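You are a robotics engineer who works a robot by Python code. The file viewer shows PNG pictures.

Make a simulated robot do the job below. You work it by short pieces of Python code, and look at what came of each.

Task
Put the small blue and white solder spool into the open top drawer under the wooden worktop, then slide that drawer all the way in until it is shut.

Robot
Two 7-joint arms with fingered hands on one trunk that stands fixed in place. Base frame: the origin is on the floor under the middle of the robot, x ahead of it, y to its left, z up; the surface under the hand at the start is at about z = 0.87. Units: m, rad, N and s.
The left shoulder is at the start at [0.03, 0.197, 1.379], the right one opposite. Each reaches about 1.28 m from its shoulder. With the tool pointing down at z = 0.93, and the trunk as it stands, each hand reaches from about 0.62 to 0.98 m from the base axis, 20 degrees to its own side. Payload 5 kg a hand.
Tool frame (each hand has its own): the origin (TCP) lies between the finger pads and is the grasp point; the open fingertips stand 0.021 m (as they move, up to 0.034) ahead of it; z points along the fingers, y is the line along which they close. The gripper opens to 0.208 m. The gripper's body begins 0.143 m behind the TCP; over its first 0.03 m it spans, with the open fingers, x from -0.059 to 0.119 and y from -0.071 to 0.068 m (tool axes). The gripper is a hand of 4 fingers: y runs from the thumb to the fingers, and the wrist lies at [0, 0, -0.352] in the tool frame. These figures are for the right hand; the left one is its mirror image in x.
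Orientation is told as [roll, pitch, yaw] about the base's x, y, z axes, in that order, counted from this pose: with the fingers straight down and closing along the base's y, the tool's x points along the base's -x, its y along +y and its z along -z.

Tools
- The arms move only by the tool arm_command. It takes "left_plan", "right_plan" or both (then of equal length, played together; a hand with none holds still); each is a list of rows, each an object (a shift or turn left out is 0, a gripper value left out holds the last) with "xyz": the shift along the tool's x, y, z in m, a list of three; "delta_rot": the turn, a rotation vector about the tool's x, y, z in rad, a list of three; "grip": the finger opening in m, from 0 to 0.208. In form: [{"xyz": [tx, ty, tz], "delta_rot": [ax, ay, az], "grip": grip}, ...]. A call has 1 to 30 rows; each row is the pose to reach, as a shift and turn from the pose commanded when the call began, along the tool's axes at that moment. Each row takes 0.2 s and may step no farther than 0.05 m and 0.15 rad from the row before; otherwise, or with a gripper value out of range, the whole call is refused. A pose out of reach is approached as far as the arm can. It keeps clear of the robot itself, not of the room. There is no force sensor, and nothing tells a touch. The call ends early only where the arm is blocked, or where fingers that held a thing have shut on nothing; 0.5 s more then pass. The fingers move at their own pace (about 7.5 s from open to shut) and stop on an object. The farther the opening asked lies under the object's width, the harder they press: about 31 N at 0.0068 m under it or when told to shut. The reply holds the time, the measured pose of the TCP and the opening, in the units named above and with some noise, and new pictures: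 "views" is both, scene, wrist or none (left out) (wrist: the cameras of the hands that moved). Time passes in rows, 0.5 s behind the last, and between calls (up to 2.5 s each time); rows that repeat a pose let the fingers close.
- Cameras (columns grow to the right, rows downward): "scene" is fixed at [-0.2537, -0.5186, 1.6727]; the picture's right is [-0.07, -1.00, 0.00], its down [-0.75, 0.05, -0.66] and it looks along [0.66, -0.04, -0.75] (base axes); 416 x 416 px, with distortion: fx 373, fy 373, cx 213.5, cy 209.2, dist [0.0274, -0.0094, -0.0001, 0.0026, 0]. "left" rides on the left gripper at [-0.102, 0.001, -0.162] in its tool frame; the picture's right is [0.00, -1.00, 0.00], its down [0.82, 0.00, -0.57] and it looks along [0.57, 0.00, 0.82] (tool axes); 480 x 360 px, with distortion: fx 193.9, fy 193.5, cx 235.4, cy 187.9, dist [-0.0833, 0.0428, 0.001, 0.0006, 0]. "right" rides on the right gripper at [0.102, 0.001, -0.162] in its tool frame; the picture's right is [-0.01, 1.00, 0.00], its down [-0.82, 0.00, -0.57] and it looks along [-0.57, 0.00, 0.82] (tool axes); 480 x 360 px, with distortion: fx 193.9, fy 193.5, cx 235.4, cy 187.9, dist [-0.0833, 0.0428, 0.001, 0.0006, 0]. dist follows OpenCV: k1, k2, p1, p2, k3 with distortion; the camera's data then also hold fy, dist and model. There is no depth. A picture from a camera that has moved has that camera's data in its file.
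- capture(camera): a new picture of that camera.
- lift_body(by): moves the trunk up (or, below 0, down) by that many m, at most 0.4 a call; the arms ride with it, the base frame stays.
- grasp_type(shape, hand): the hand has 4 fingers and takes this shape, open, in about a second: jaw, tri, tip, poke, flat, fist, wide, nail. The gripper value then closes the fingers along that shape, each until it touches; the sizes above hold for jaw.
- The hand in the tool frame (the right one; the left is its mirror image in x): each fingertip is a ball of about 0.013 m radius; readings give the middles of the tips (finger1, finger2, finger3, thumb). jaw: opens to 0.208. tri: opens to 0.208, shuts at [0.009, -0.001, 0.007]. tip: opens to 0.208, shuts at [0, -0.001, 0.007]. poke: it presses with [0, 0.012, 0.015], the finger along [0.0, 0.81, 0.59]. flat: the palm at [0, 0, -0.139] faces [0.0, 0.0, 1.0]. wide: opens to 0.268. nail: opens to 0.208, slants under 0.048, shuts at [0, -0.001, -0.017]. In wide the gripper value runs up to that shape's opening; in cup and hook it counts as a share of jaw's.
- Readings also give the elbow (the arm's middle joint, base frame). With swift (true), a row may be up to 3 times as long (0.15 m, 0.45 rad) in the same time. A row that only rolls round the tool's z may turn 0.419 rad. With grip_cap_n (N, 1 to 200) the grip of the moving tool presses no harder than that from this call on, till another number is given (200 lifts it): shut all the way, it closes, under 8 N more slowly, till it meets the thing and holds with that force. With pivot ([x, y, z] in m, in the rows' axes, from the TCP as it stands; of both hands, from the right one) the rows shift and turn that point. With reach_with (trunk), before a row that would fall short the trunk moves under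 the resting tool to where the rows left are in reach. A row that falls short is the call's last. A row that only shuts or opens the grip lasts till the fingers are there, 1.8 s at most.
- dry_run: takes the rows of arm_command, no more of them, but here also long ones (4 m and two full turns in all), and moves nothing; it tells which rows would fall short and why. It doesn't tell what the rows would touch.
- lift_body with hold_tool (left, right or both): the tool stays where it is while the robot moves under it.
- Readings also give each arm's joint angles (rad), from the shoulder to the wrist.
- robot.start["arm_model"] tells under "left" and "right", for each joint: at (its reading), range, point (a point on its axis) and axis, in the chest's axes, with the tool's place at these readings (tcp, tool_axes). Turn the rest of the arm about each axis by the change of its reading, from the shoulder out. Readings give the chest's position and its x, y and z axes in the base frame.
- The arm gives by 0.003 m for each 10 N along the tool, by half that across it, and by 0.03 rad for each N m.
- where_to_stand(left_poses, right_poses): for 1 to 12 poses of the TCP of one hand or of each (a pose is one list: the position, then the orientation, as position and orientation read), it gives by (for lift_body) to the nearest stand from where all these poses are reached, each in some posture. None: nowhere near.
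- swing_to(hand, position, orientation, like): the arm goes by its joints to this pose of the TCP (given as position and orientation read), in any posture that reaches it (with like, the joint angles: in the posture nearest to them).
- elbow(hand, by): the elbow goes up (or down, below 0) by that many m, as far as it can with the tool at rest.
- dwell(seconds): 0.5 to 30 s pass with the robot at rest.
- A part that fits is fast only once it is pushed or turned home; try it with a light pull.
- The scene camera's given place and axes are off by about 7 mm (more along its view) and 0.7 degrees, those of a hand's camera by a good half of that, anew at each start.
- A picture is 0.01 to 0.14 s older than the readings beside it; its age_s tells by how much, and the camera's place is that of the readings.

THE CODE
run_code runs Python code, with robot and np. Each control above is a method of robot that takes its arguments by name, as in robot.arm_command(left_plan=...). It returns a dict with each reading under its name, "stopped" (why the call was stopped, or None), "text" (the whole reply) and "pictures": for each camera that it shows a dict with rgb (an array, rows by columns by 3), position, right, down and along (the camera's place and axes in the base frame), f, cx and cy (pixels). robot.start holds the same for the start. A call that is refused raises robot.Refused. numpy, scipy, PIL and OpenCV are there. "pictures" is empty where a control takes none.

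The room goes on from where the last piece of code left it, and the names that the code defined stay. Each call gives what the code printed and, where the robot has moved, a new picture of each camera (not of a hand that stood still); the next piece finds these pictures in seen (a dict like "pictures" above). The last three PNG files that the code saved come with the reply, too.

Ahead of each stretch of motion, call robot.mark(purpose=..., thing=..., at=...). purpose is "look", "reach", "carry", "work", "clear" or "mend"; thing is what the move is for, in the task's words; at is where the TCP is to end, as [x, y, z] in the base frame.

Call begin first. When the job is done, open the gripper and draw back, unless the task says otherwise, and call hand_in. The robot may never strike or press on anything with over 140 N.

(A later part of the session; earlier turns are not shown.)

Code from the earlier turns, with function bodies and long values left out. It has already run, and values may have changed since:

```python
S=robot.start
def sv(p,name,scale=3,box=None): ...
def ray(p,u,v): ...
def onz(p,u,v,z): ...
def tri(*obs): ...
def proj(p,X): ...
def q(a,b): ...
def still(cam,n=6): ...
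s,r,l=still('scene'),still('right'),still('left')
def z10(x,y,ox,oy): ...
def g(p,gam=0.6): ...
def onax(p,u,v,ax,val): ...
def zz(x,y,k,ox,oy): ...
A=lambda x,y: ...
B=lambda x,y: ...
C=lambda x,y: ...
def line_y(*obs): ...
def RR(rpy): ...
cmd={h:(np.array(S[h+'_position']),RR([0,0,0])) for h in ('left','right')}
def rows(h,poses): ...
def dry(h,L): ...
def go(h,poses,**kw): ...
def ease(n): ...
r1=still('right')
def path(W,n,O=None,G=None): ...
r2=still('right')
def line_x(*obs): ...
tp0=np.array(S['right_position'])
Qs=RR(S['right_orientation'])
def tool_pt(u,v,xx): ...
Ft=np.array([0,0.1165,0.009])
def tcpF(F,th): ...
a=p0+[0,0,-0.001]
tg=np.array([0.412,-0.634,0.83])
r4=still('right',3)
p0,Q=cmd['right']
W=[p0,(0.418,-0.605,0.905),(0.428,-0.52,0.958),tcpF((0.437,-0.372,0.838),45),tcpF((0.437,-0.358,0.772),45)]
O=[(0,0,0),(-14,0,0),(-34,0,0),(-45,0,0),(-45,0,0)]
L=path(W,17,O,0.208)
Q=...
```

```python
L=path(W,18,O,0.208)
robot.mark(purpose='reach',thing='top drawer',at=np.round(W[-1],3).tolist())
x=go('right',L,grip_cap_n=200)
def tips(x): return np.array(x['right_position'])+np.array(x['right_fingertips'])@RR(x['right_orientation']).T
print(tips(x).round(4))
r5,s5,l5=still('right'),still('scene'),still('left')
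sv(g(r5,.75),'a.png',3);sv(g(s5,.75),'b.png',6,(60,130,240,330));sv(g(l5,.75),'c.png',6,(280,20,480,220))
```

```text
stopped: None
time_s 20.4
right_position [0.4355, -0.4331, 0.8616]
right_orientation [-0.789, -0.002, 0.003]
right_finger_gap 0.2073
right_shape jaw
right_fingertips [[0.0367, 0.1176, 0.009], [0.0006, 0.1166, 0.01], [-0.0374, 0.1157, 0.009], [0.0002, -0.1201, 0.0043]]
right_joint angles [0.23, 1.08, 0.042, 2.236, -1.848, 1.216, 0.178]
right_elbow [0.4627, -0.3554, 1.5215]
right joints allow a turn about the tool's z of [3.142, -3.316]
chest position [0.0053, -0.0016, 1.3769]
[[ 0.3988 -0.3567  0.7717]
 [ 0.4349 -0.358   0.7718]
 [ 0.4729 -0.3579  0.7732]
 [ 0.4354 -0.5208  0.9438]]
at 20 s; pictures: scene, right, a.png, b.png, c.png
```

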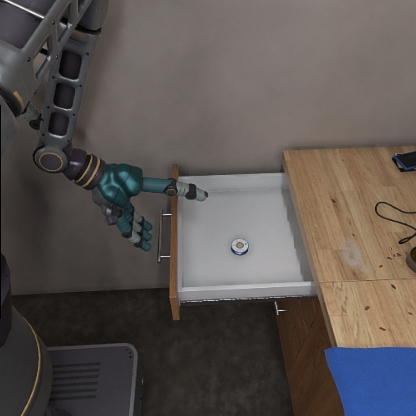

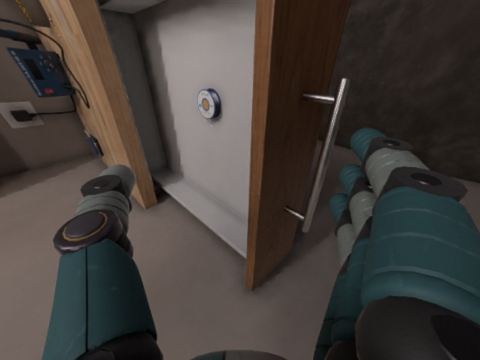

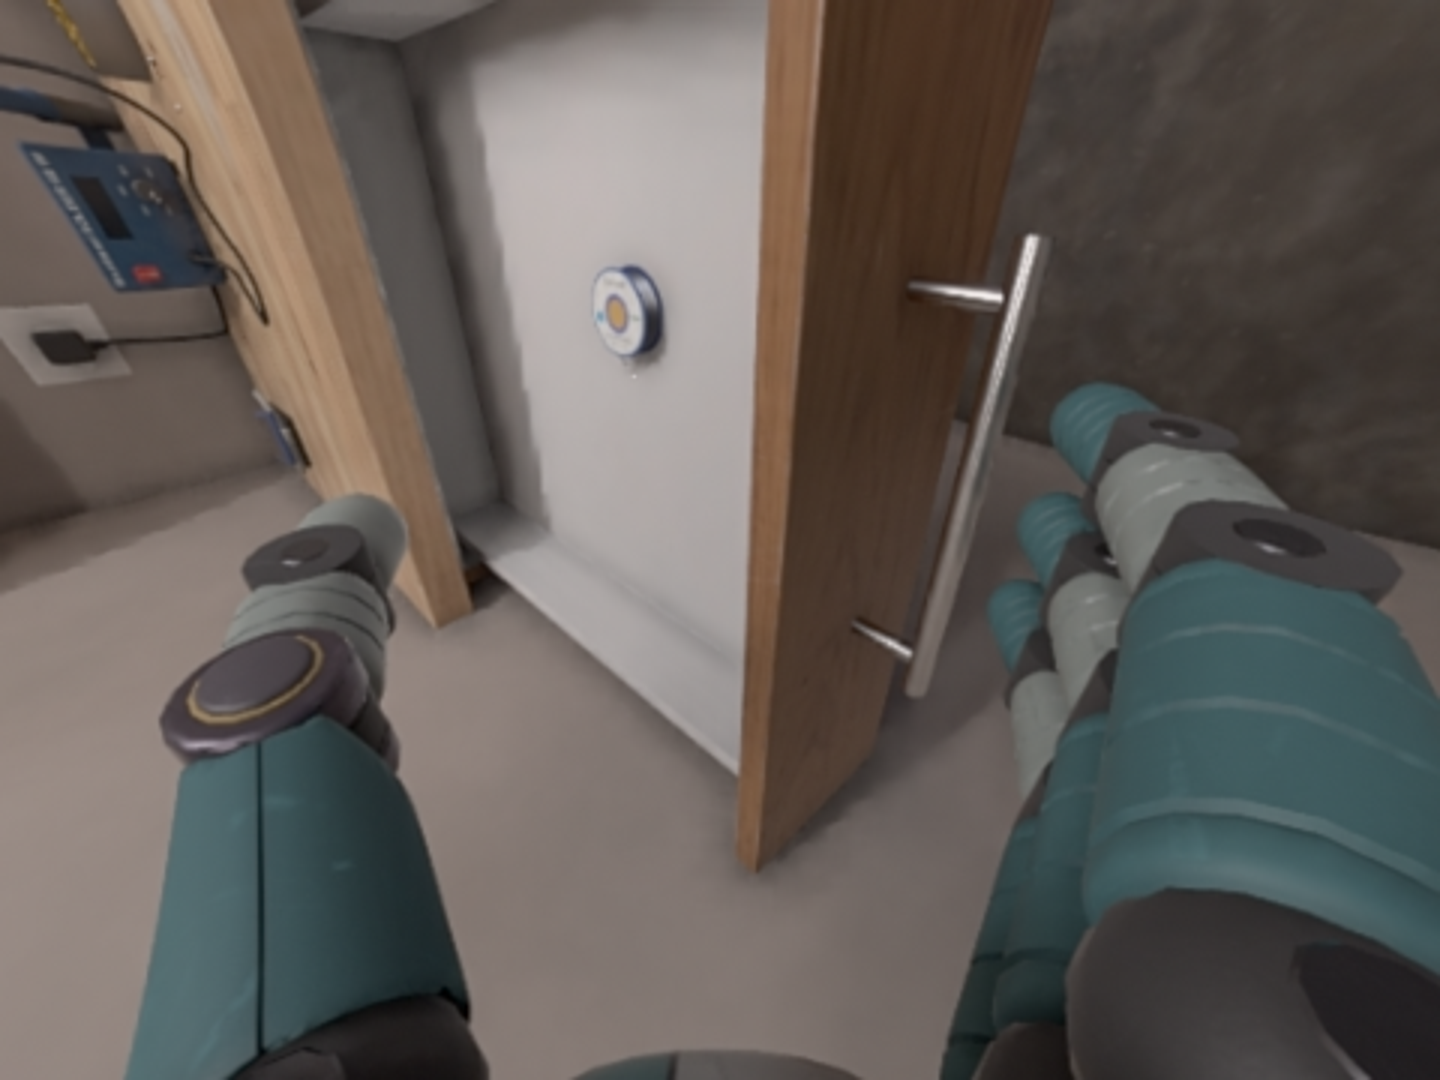

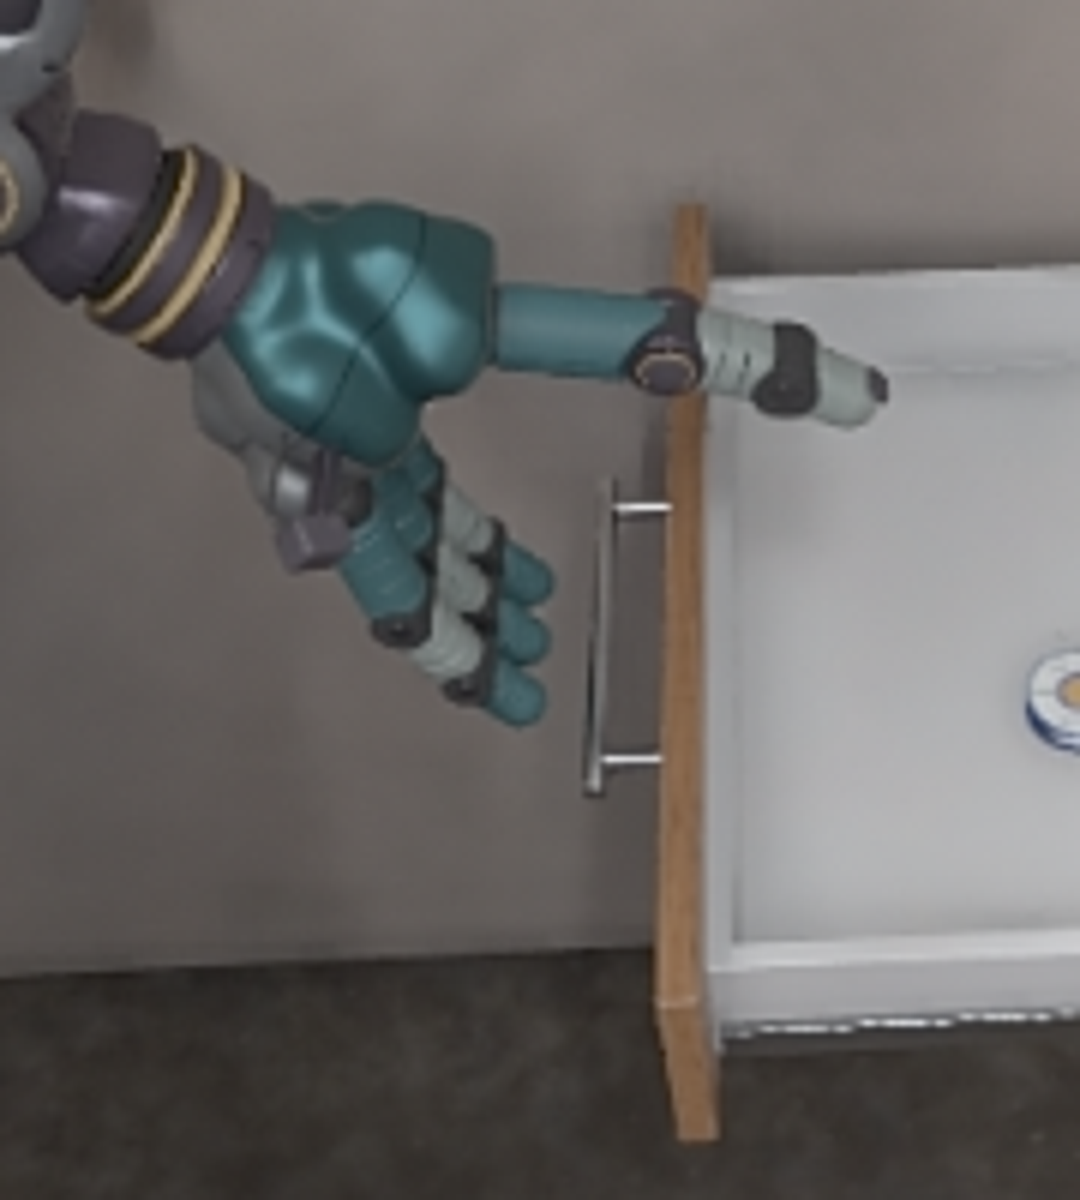

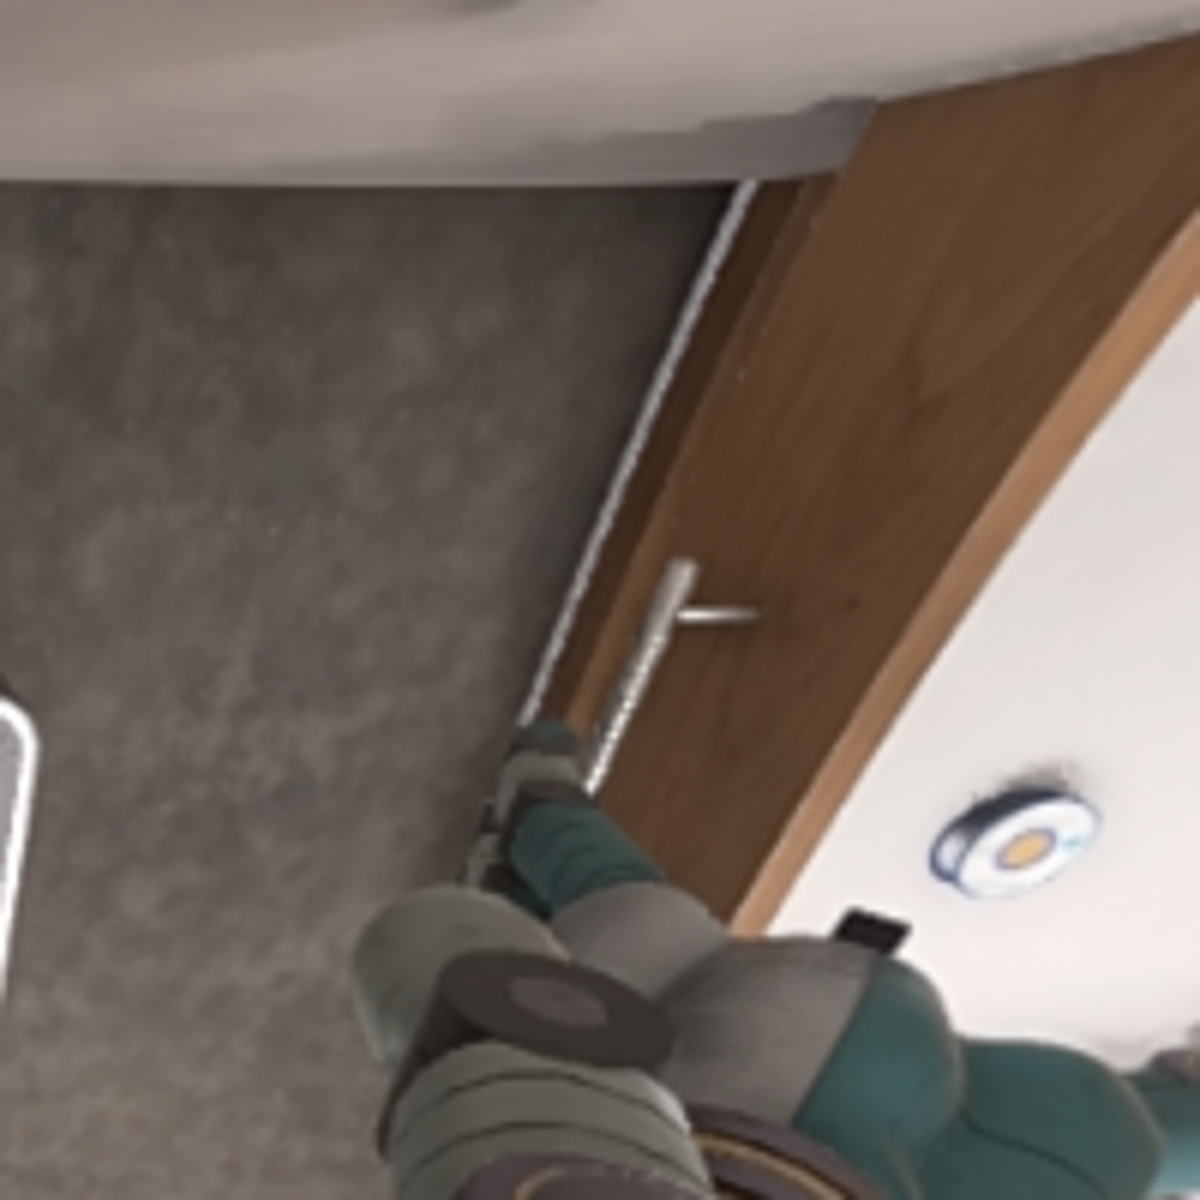

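```python
Sb=lambda a,b: zz(a,b,6,60,130); Lc=lambda a,b: zz(a,b,6,280,20)
print('bar line',line_x((r5,*q(975,470)),(s5,*Sb(602,640))), line_x((r5,*q(975,470)),(s5,*Sb(602,640)),(l5,*Lc(638,680))))
print('near post/bar',tri((r5,*q(1021,301)),(s5,*Sb(595,761))),'far',tri((r5,*q(925,662)),(s5,*Sb(607,510))),tri((r5,*q(925,662)),(s5,*Sb(607,510)),(l5,*Lc(665,612))))
print('post feet',tri((r5,*q(910,290)),(s5,*Sb(661,760))),tri((r5,*q(854,624)),(s5,*Sb(670,508))),tri((r5,*q(854,624)),(l5,*Lc(757,614))))
T=tips(x)
print('tips in scene px',((proj(s5,T)-[60,130]+.5)*6-.5).round(0))
print('tips in r5',((proj(r5,T)+.5)*3-.5).round(0))
print('tips tri',tri((r5,*q(1105,428)),(s5,*Sb(521,702))),tri((r5,*q(1058,528)),(s5,*Sb(526,640))),tri((r5,*q(1022,612)),(s5,*Sb(530,582))))
print('front top outer',line_x((r5,*q(793,400)),(r2,*q(1395,706)),(r,*q(1325,338))))
print('post feet on y',[ (onax(r5,*q(910,290),1,yy),onax(r5,*q(854,624),1,yy)) for yy in (-0.432,-0.436)])
print('far corner',onax(r5,*q(757,872),0,0.69),onax(r5,*q(872,752),0,0.69))
```

```text
bar line [-0.3966  0.7316] [-0.3961  0.7573]
near post/bar (array([ 0.3742, -0.3943,  0.7526]), [0.0057, 0.0057]) far (array([ 0.5644, -0.396 ,  0.726 ]), [0.0003, 0.0003]) (array([ 0.5286, -0.3928,  0.765 ]), [0.0088, 0.0086, 0.0033])
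post feet (array([ 0.3726, -0.4301,  0.7574]), [0.0016, 0.0016]) (array([ 0.5458, -0.4329,  0.7467]), [0.0003, 0.0003]) (array([ 0.526 , -0.4242,  0.7705]), [0.0032, 0.0032])
tips in scene px [[508. 710.]
 [515. 651.]
 [518. 590.]
 [827. 400.]]
tips in r5 [[1077.  420.]
 [1037.  517.]
 [1005.  603.]
 [ 359.  530.]]
tips tri (array([ 0.4084, -0.3559,  0.7571]), [0.0067, 0.0067]) (array([ 0.4517, -0.3574,  0.7511]), [0.0055, 0.0055]) (array([ 0.4995, -0.3578,  0.7413]), [0.0034, 0.0034])
front top outer [-0.4248  0.8307]
post feet on y [(array([ 0.3725, -0.432 ,  0.7512]), array([ 0.5439, -0.432 ,  0.7483])), (array([ 0.3738, -0.436 ,  0.7434]), array([ 0.5512, -0.436 ,  0.7404]))]
far corner [ 0.69   -0.4226  0.8297] [ 0.69   -0.4211  0.7029]
at 20 s; pictures: none, as the robot has not moved
```

```python
p0,Q=cmd['right'];n=24;D=0.385
L=[(p0+[0,-D*e,-0.005*min(1,(i+1)/2)],Q,None) for i,e in enumerate(ease(n))]
robot.mark(purpose='work',thing='top drawer',at=np.round(p0+[0,-0.407,-0.005],3).tolist())
x=go('right',L)
print(cmd['right'][0],tips(x).round(4))
r6,s6,l6=still('right'),still('scene'),still('left')
sv(g(r6,.75),'a.png',3);sv(g(s6,.65),'b.png',6,(200,140,370,380));sv(g(l6,.75),'c.png',4,(280,20,480,330))
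```

```text
stopped: None
time_s 25.7
right_position [0.4354, -0.8173, 0.8588]
right_orientation [-0.766, -0.003, 0.003]
right_finger_gap 0.2074
right_shape jaw
right_fingertips [[0.0373, 0.1187, 0.0084], [-0.0002, 0.1176, 0.0082], [-0.0371, 0.1166, 0.0084], [0.0002, -0.1201, 0.0043]]
right_joint angles [0.642, 0.885, -0.241, 1.897, -2.218, 0.731, -0.19]
right_elbow [0.3438, -0.5187, 1.5503]
right joints allow a turn about the tool's z of [4.363, -4.014]
chest position [0.0042, -0.0034, 1.3768]
[ 0.437      -0.81901398  0.8557419 ] [[ 0.3981 -0.7377  0.7703]
 [ 0.4356 -0.7382  0.7714]
 [ 0.4725 -0.739   0.772 ]
 [ 0.4352 -0.9068  0.939 ]]
at 26 s; pictures: scene, right, a.png, b.png, c.png
```

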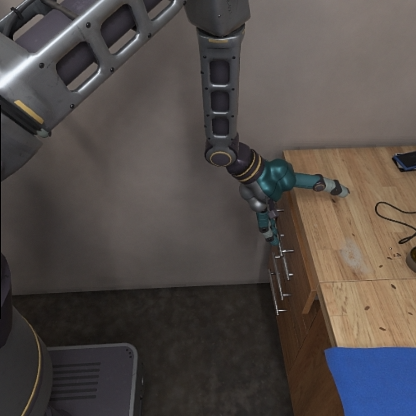

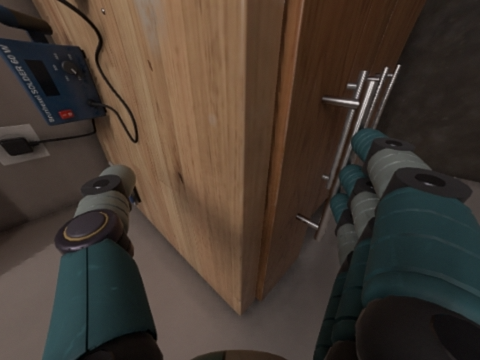

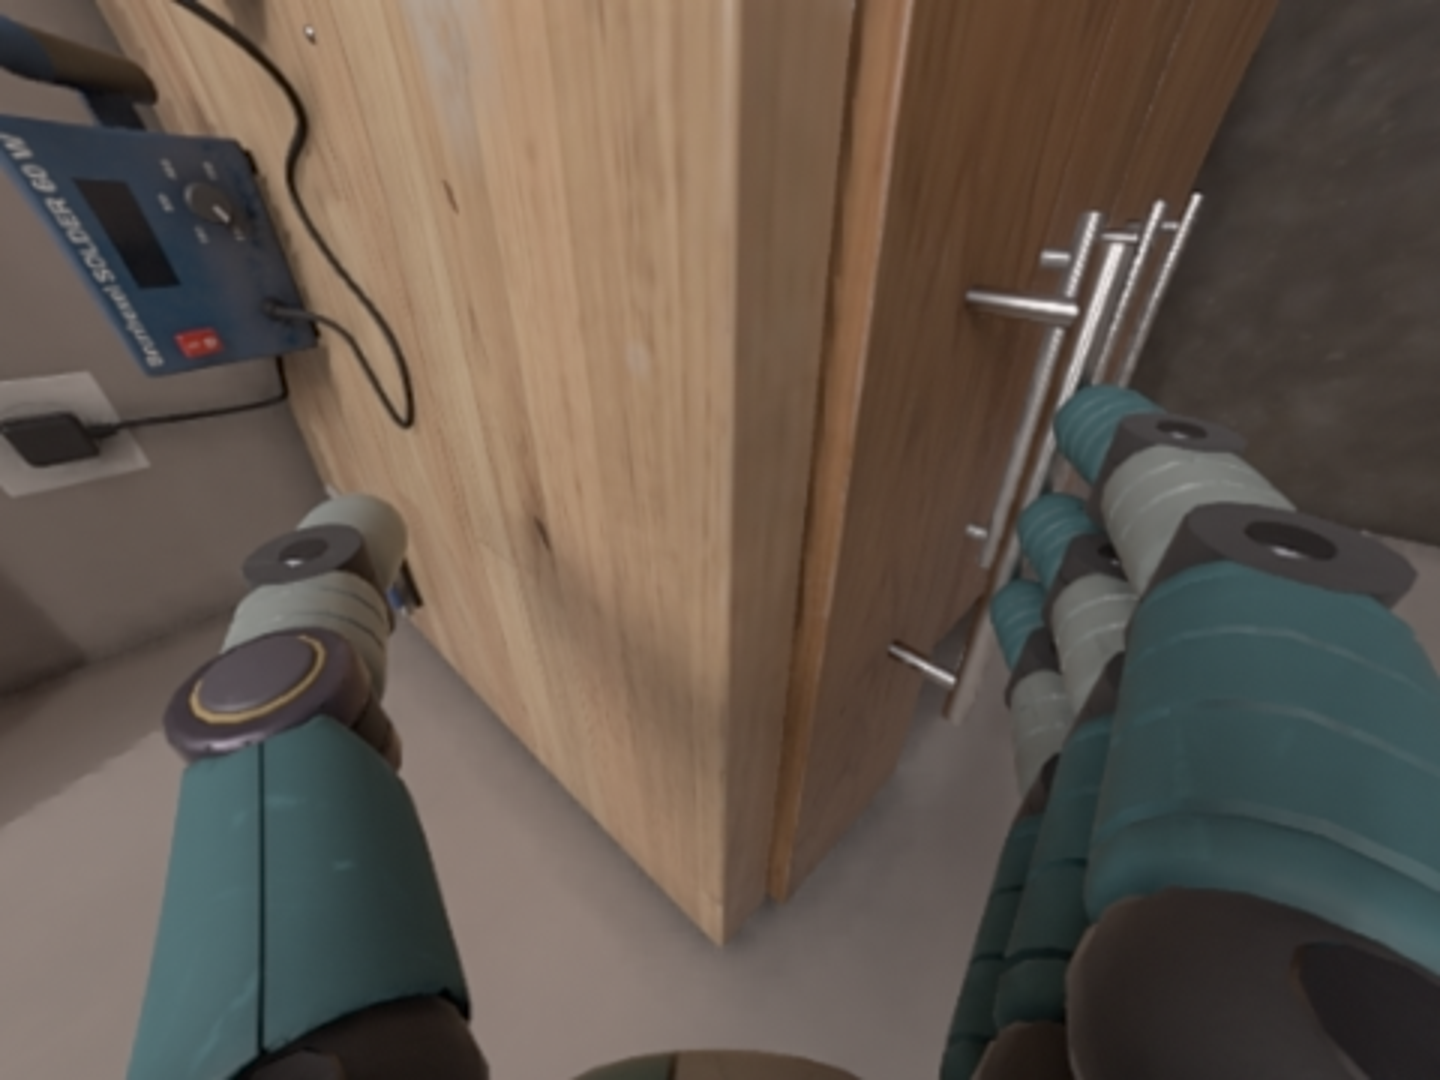

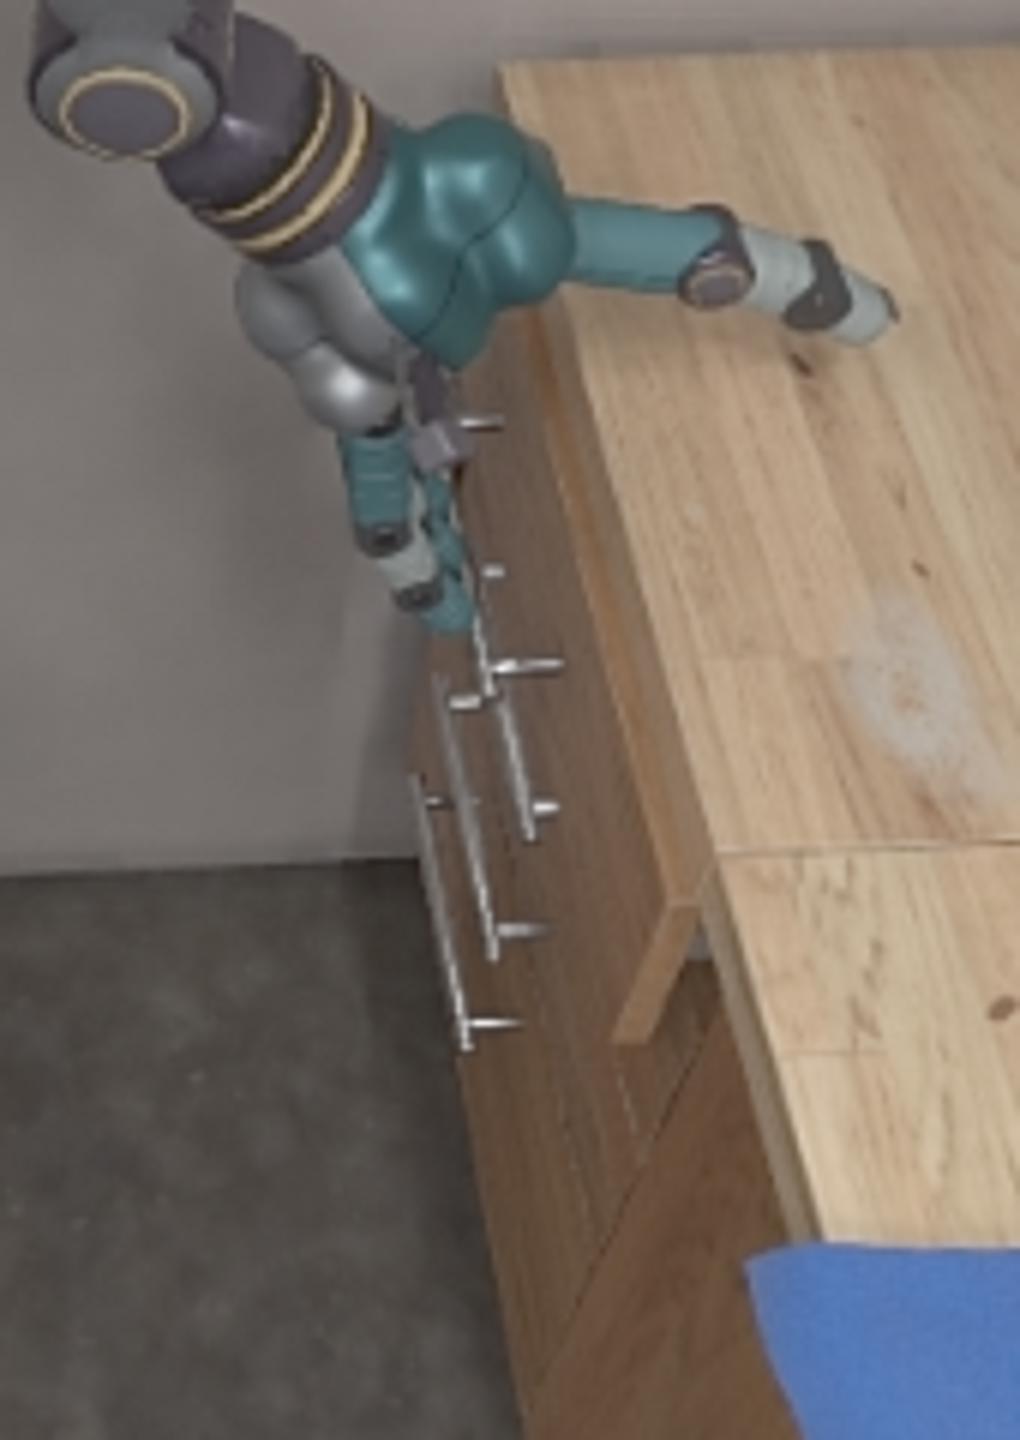

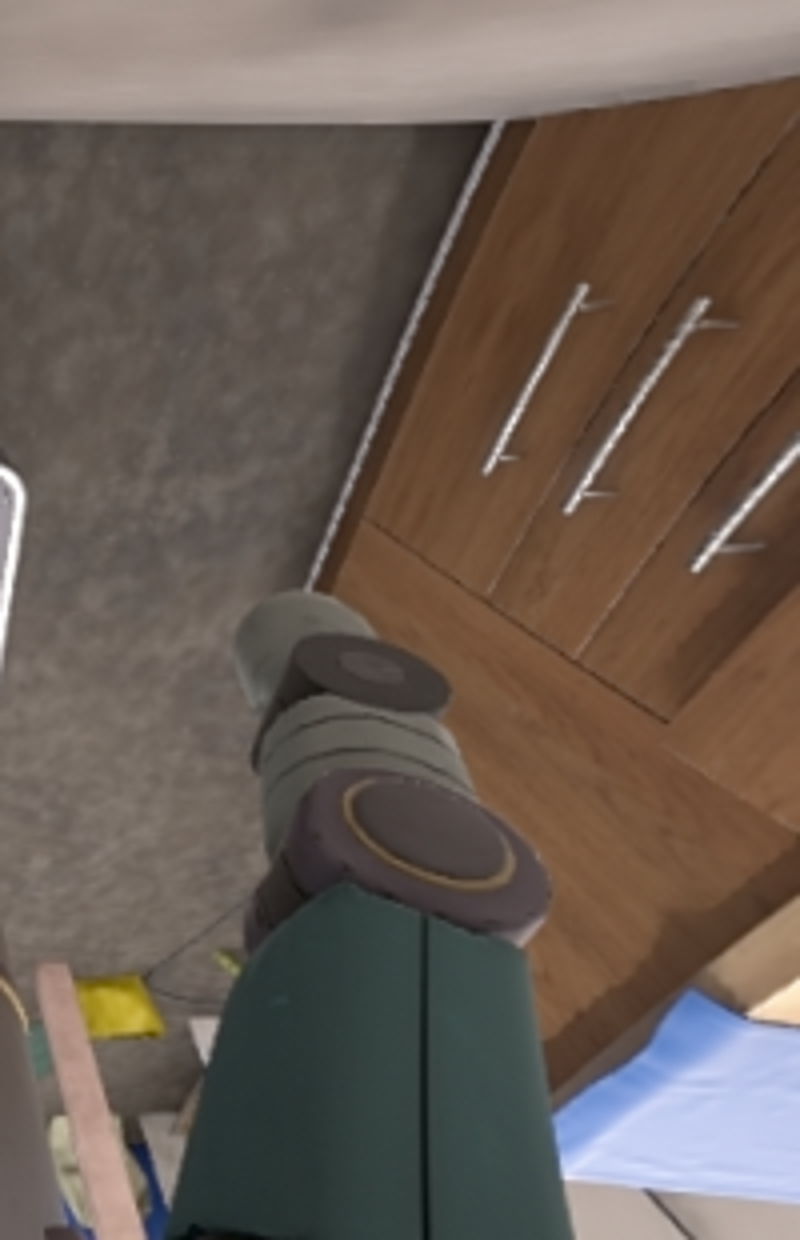

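```python
S6=lambda a,b: zz(a,b,6,200,140)
print('front outer corners',onax(s6,*S6(672,907),0,0.198),onax(s6,*S6(611,1045),0,0.198),'inner',onax(s6,*S6(645,1043),0,0.198))
print('lower fronts edge',[onax(s6,*S6(*p),0,0.197) for p in [(700,1045),(650,1160),(600,1258)]])
print('bar/post near',[onax(s6,*S6(*p),0,0.364) for p in [(484,667),(525,809),(488,931),(461,1024)]])
print('post feet near',[onax(s6,*S6(*p),0,0.364) for p in [(563,663),(550,929),(521,1022)]])
print('bar ends',[onax(s6,*S6(*p),0,0.345) for p in [(490,697),(531,839),(493,961),(467,1050)]])
```

```text
front outer corners [ 0.198  -0.7956  0.8286] [ 0.198  -0.7924  0.7007] inner [ 0.198  -0.8082  0.7008]
lower fronts edge [array([ 0.197 , -0.8343,  0.6975]), array([ 0.197 , -0.8353,  0.5685]), array([ 0.197 , -0.8321,  0.4389])]
bar/post near [array([ 0.364 , -0.7552,  0.7699]), array([ 0.364 , -0.7953,  0.6349]), array([ 0.364 , -0.7934,  0.502 ]), array([ 0.364 , -0.7924,  0.3849])]
post feet near [array([ 0.364 , -0.794 ,  0.7698]), array([ 0.364 , -0.8298,  0.5002]), array([ 0.364 , -0.83  ,  0.3829])]
bar ends [array([ 0.345 , -0.7542,  0.772 ]), array([ 0.345 , -0.7945,  0.6361]), array([ 0.345 , -0.7926,  0.5021]), array([ 0.345 , -0.7921,  0.389 ])]
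at 26 s; pictures: none, as the robot has not moved
```

```python
p0,Q=cmd['right'];D=0.043
robot.mark(purpose='work',thing='top drawer',at=np.round(p0+[0,-D,0],3).tolist())
x=go('right',[(p0+[0,-D*e,0],Q,None) for e in ease(8)])
print(cmd['right'][0],tips(x).round(4))
r7,s7,l7=still('right'),still('scene'),still('left')
sv(g(r7,.75),'a.png',3);sv(g(s7,.65),'b.png',6,(200,140,370,380));sv(g(l7,.75),'c.png',4,(280,20,480,330))
```

```text
stopped: None
time_s 27.8
right_position [0.436, -0.8582, 0.8569]
right_orientation [-0.765, 0.004, 0.004]
right_finger_gap 0.2076
right_shape jaw
right_fingertips [[0.0364, 0.1201, 0.007], [0.0004, 0.1189, 0.0068], [-0.0374, 0.1195, 0.0074], [0.0002, -0.1201, 0.0043]]
right_joint angles [0.67, 0.895, -0.265, 1.813, -2.203, 0.661, -0.251]
right_elbow [0.335, -0.5283, 1.5431]
right joints allow a turn about the tool's z of [4.363, -3.84]
chest position [0.0042, -0.0037, 1.3768]
[ 0.437      -0.86201398  0.8557419 ] [[ 0.3989 -0.7766  0.7688]
 [ 0.4349 -0.7771  0.7697]
 [ 0.4727 -0.777   0.7687]
 [ 0.4365 -0.9478  0.937 ]]
at 28 s; pictures: scene, right, a.png, b.png, c.png
```

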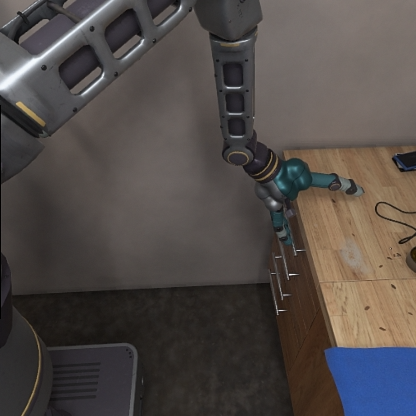

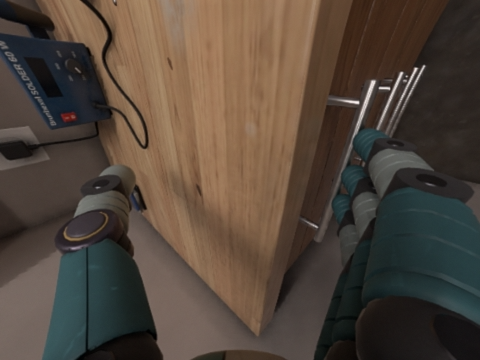

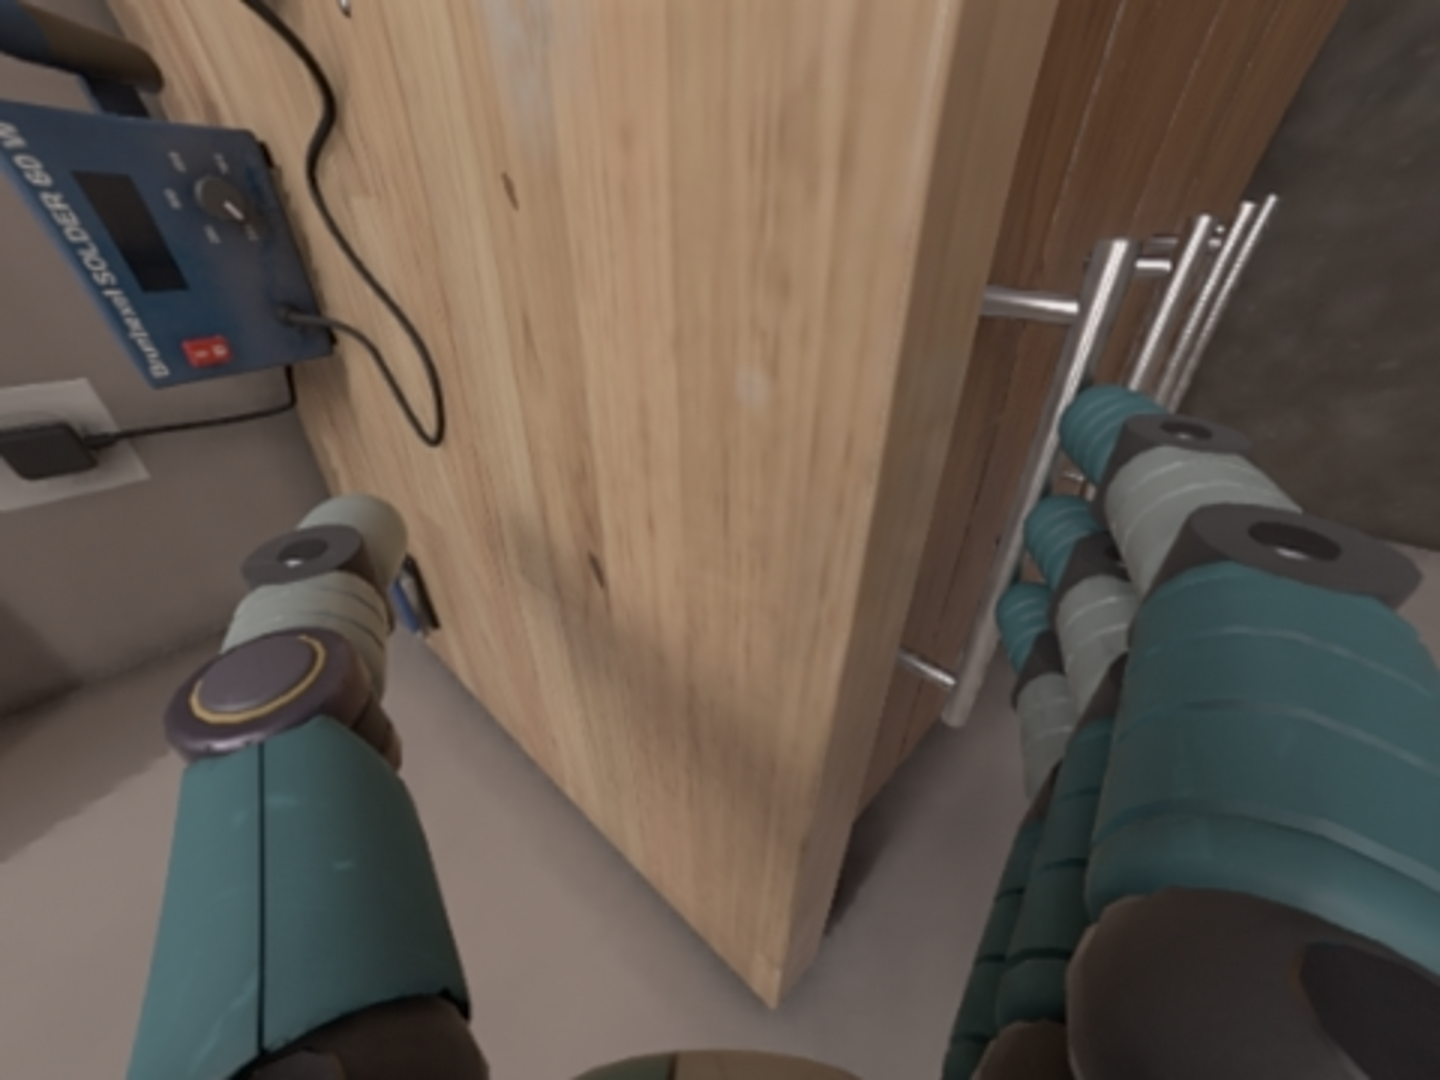

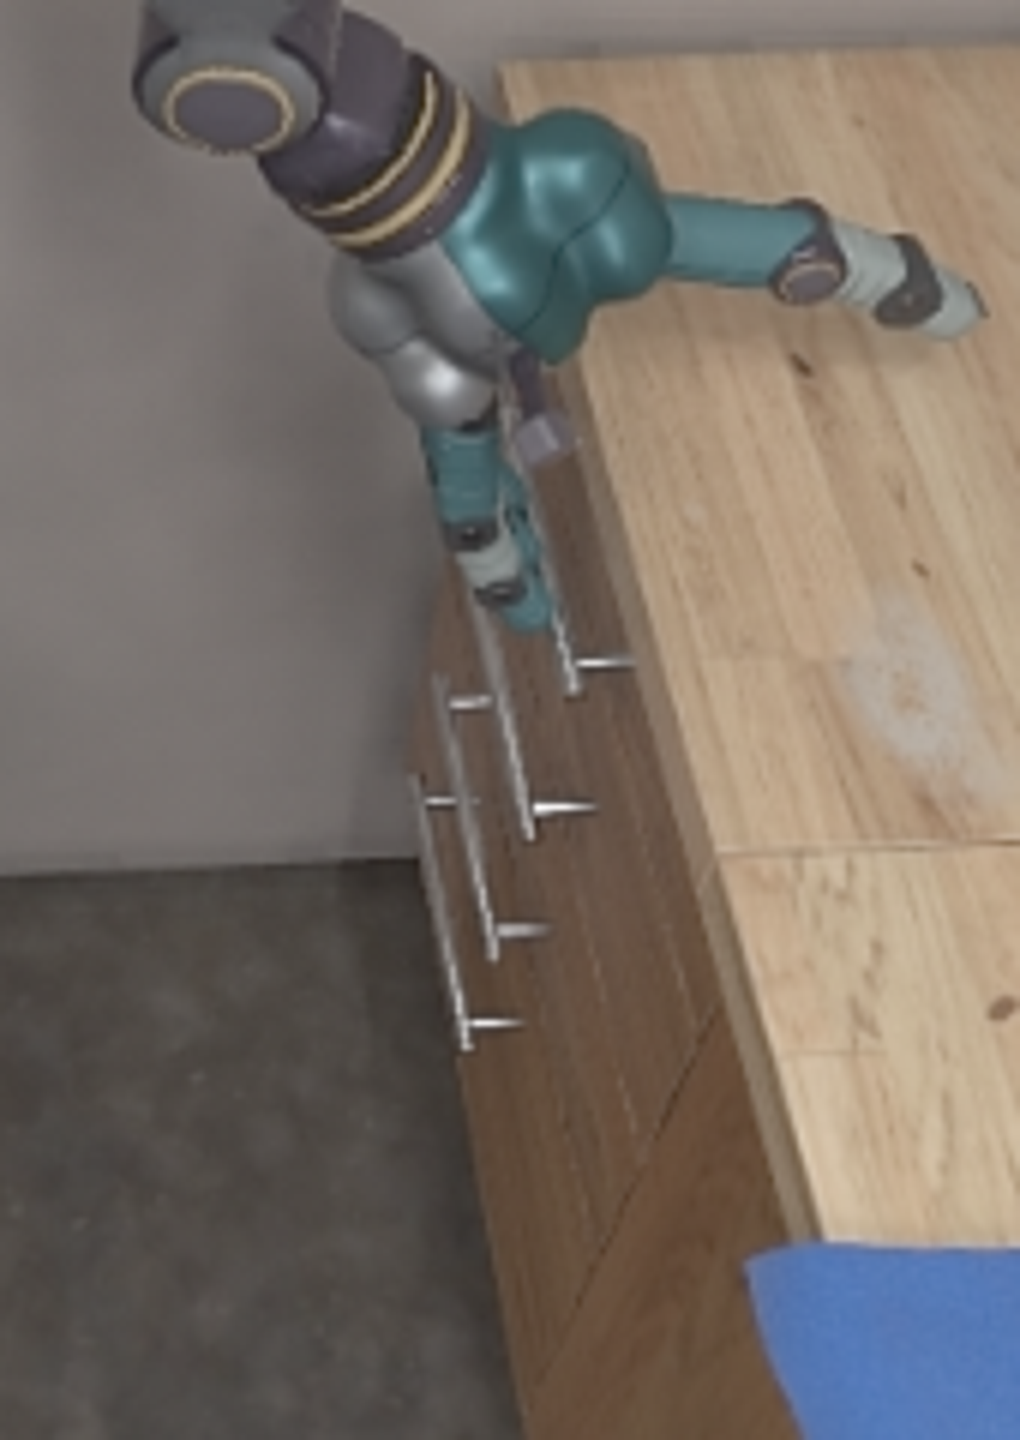

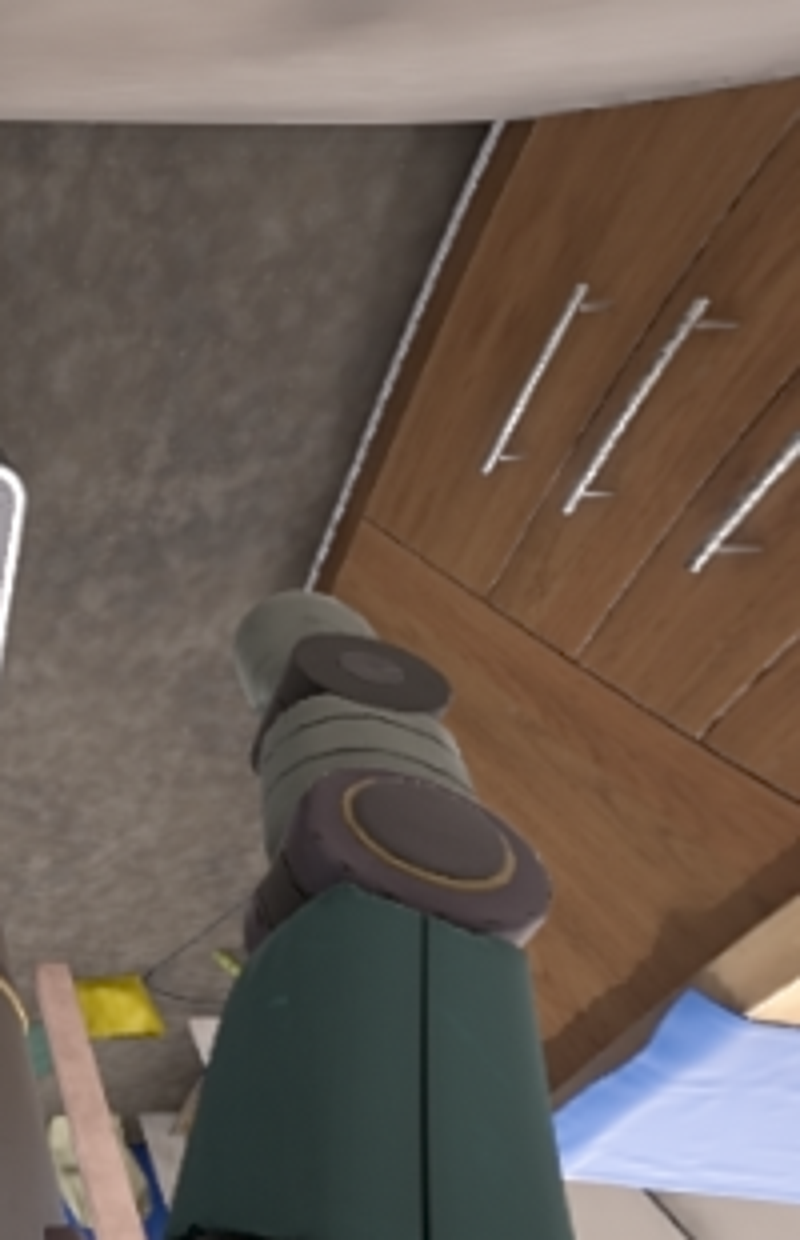

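```python
print('bar ends',[onax(s7,*S6(*p),0,0.345) for p in [(574,695),(531,839),(493,961),(467,1050)]])
L4=lambda a,b: zz(a,b,4,280,20)
print('edge left cam',[onax(l7,*L4(*p),0,0.197) for p in [(364,518),(488,599),(578,660),(699,739),(795,800)]])
sv(g(l7,.6),'a.png',12,(400,160,480,245));sv(g(s7,.55),'b.png',14,(285,275,340,355))
```

```text
bar ends [array([ 0.345 , -0.7954,  0.7699]), array([ 0.345 , -0.7945,  0.6361]), array([ 0.345 , -0.7926,  0.5021]), array([ 0.345 , -0.7921,  0.389 ])]
edge left cam [array([ 0.197 , -0.83  ,  0.1688]), array([ 0.197 , -0.8423,  0.4199]), array([ 0.197 , -0.8422,  0.558 ]), array([ 0.197 , -0.8403,  0.6935]), array([ 0.197 , -0.8356,  0.7733])]
at 28 s; pictures: a.png, b.png
```

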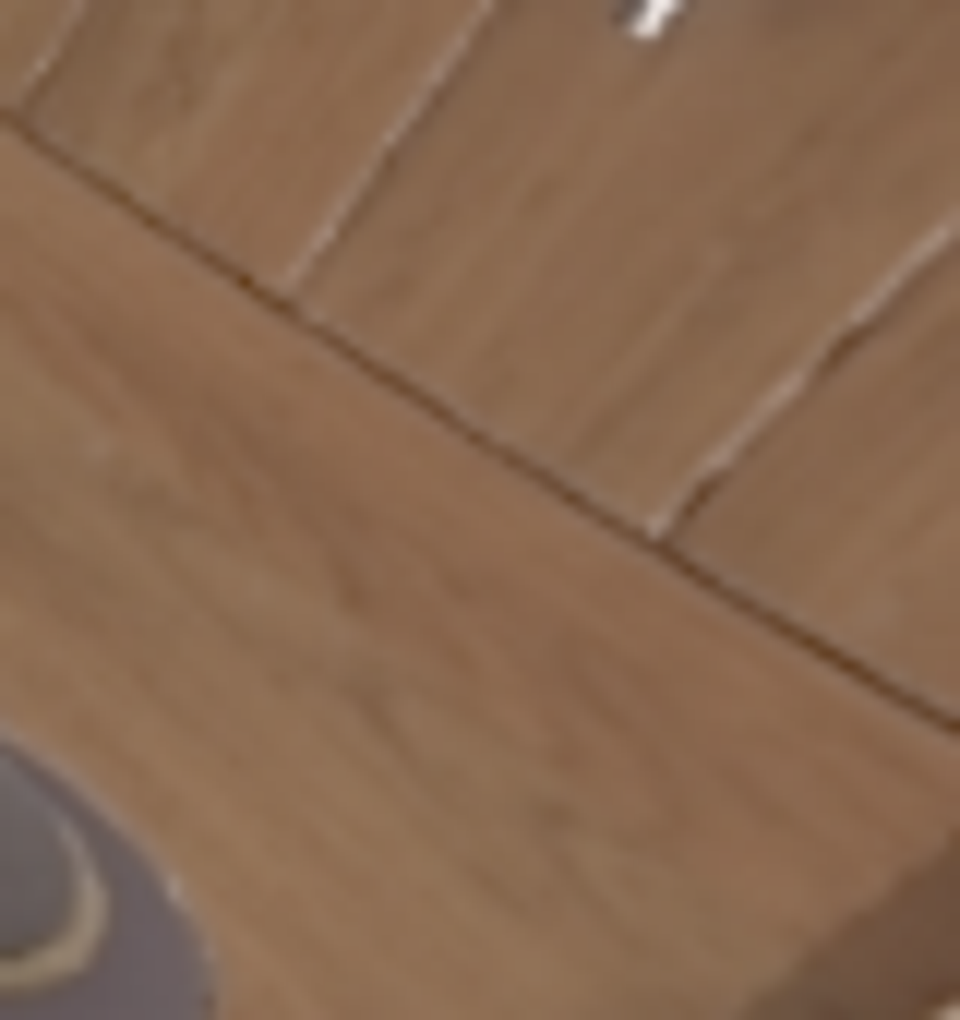

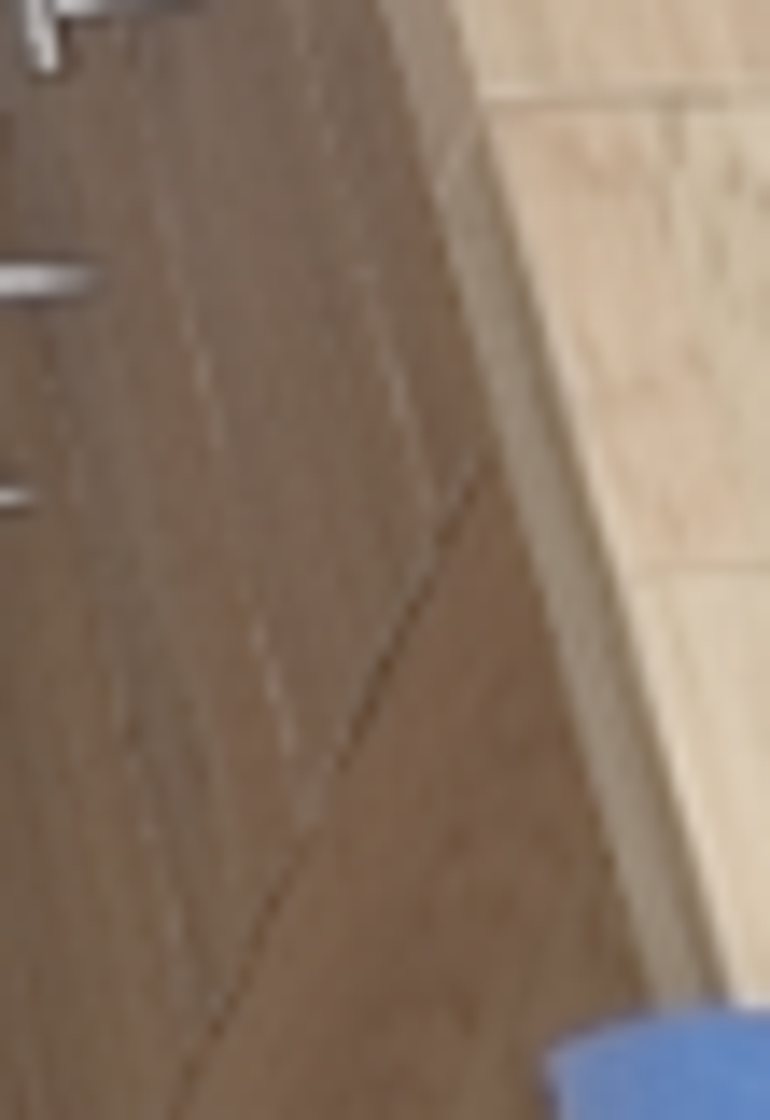

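```python
p0,Q=cmd['right'];tg=p0+[0,0.17,0.09]
robot.mark(purpose='clear',thing='top drawer',at=np.round(tg,3).tolist())
x=go('right',path([p0,p0+[0,0.03,0.002],tg],10))
r8,s8,l8=still('right'),still('scene'),still('left')
sv(g(r8,.75),'a.png',3);sv(g(s8,.65),'b.png',6,(200,140,370,380))
sv({'rgb':np.hstack([g(s7,.6)['rgb'][240:290,280:315],g(s8,.6)['rgb'][240:290,280:315]])},'c.png',14)
```

```text
stopped: None
time_s 30.3
right_position [0.4352, -0.6909, 0.95]
right_orientation [-0.784, 0.0, 0.004]
right_finger_gap 0.2073
right_shape jaw
right_fingertips [[0.0372, 0.1171, 0.0079], [-0.0006, 0.1174, 0.0078], [-0.037, 0.1168, 0.0098], [-0.0004, -0.1194, 0.0056]]
right_joint angles [0.45, 0.719, -0.201, 2.187, -2.075, 0.895, -0.161]
right_elbow [0.3385, -0.4596, 1.635]
right joints allow a turn about the tool's z of [4.189, -4.014]
chest position [0.0044, -0.0034, 1.3768]
at 30 s; pictures: scene, right, a.png, b.png, c.png
```

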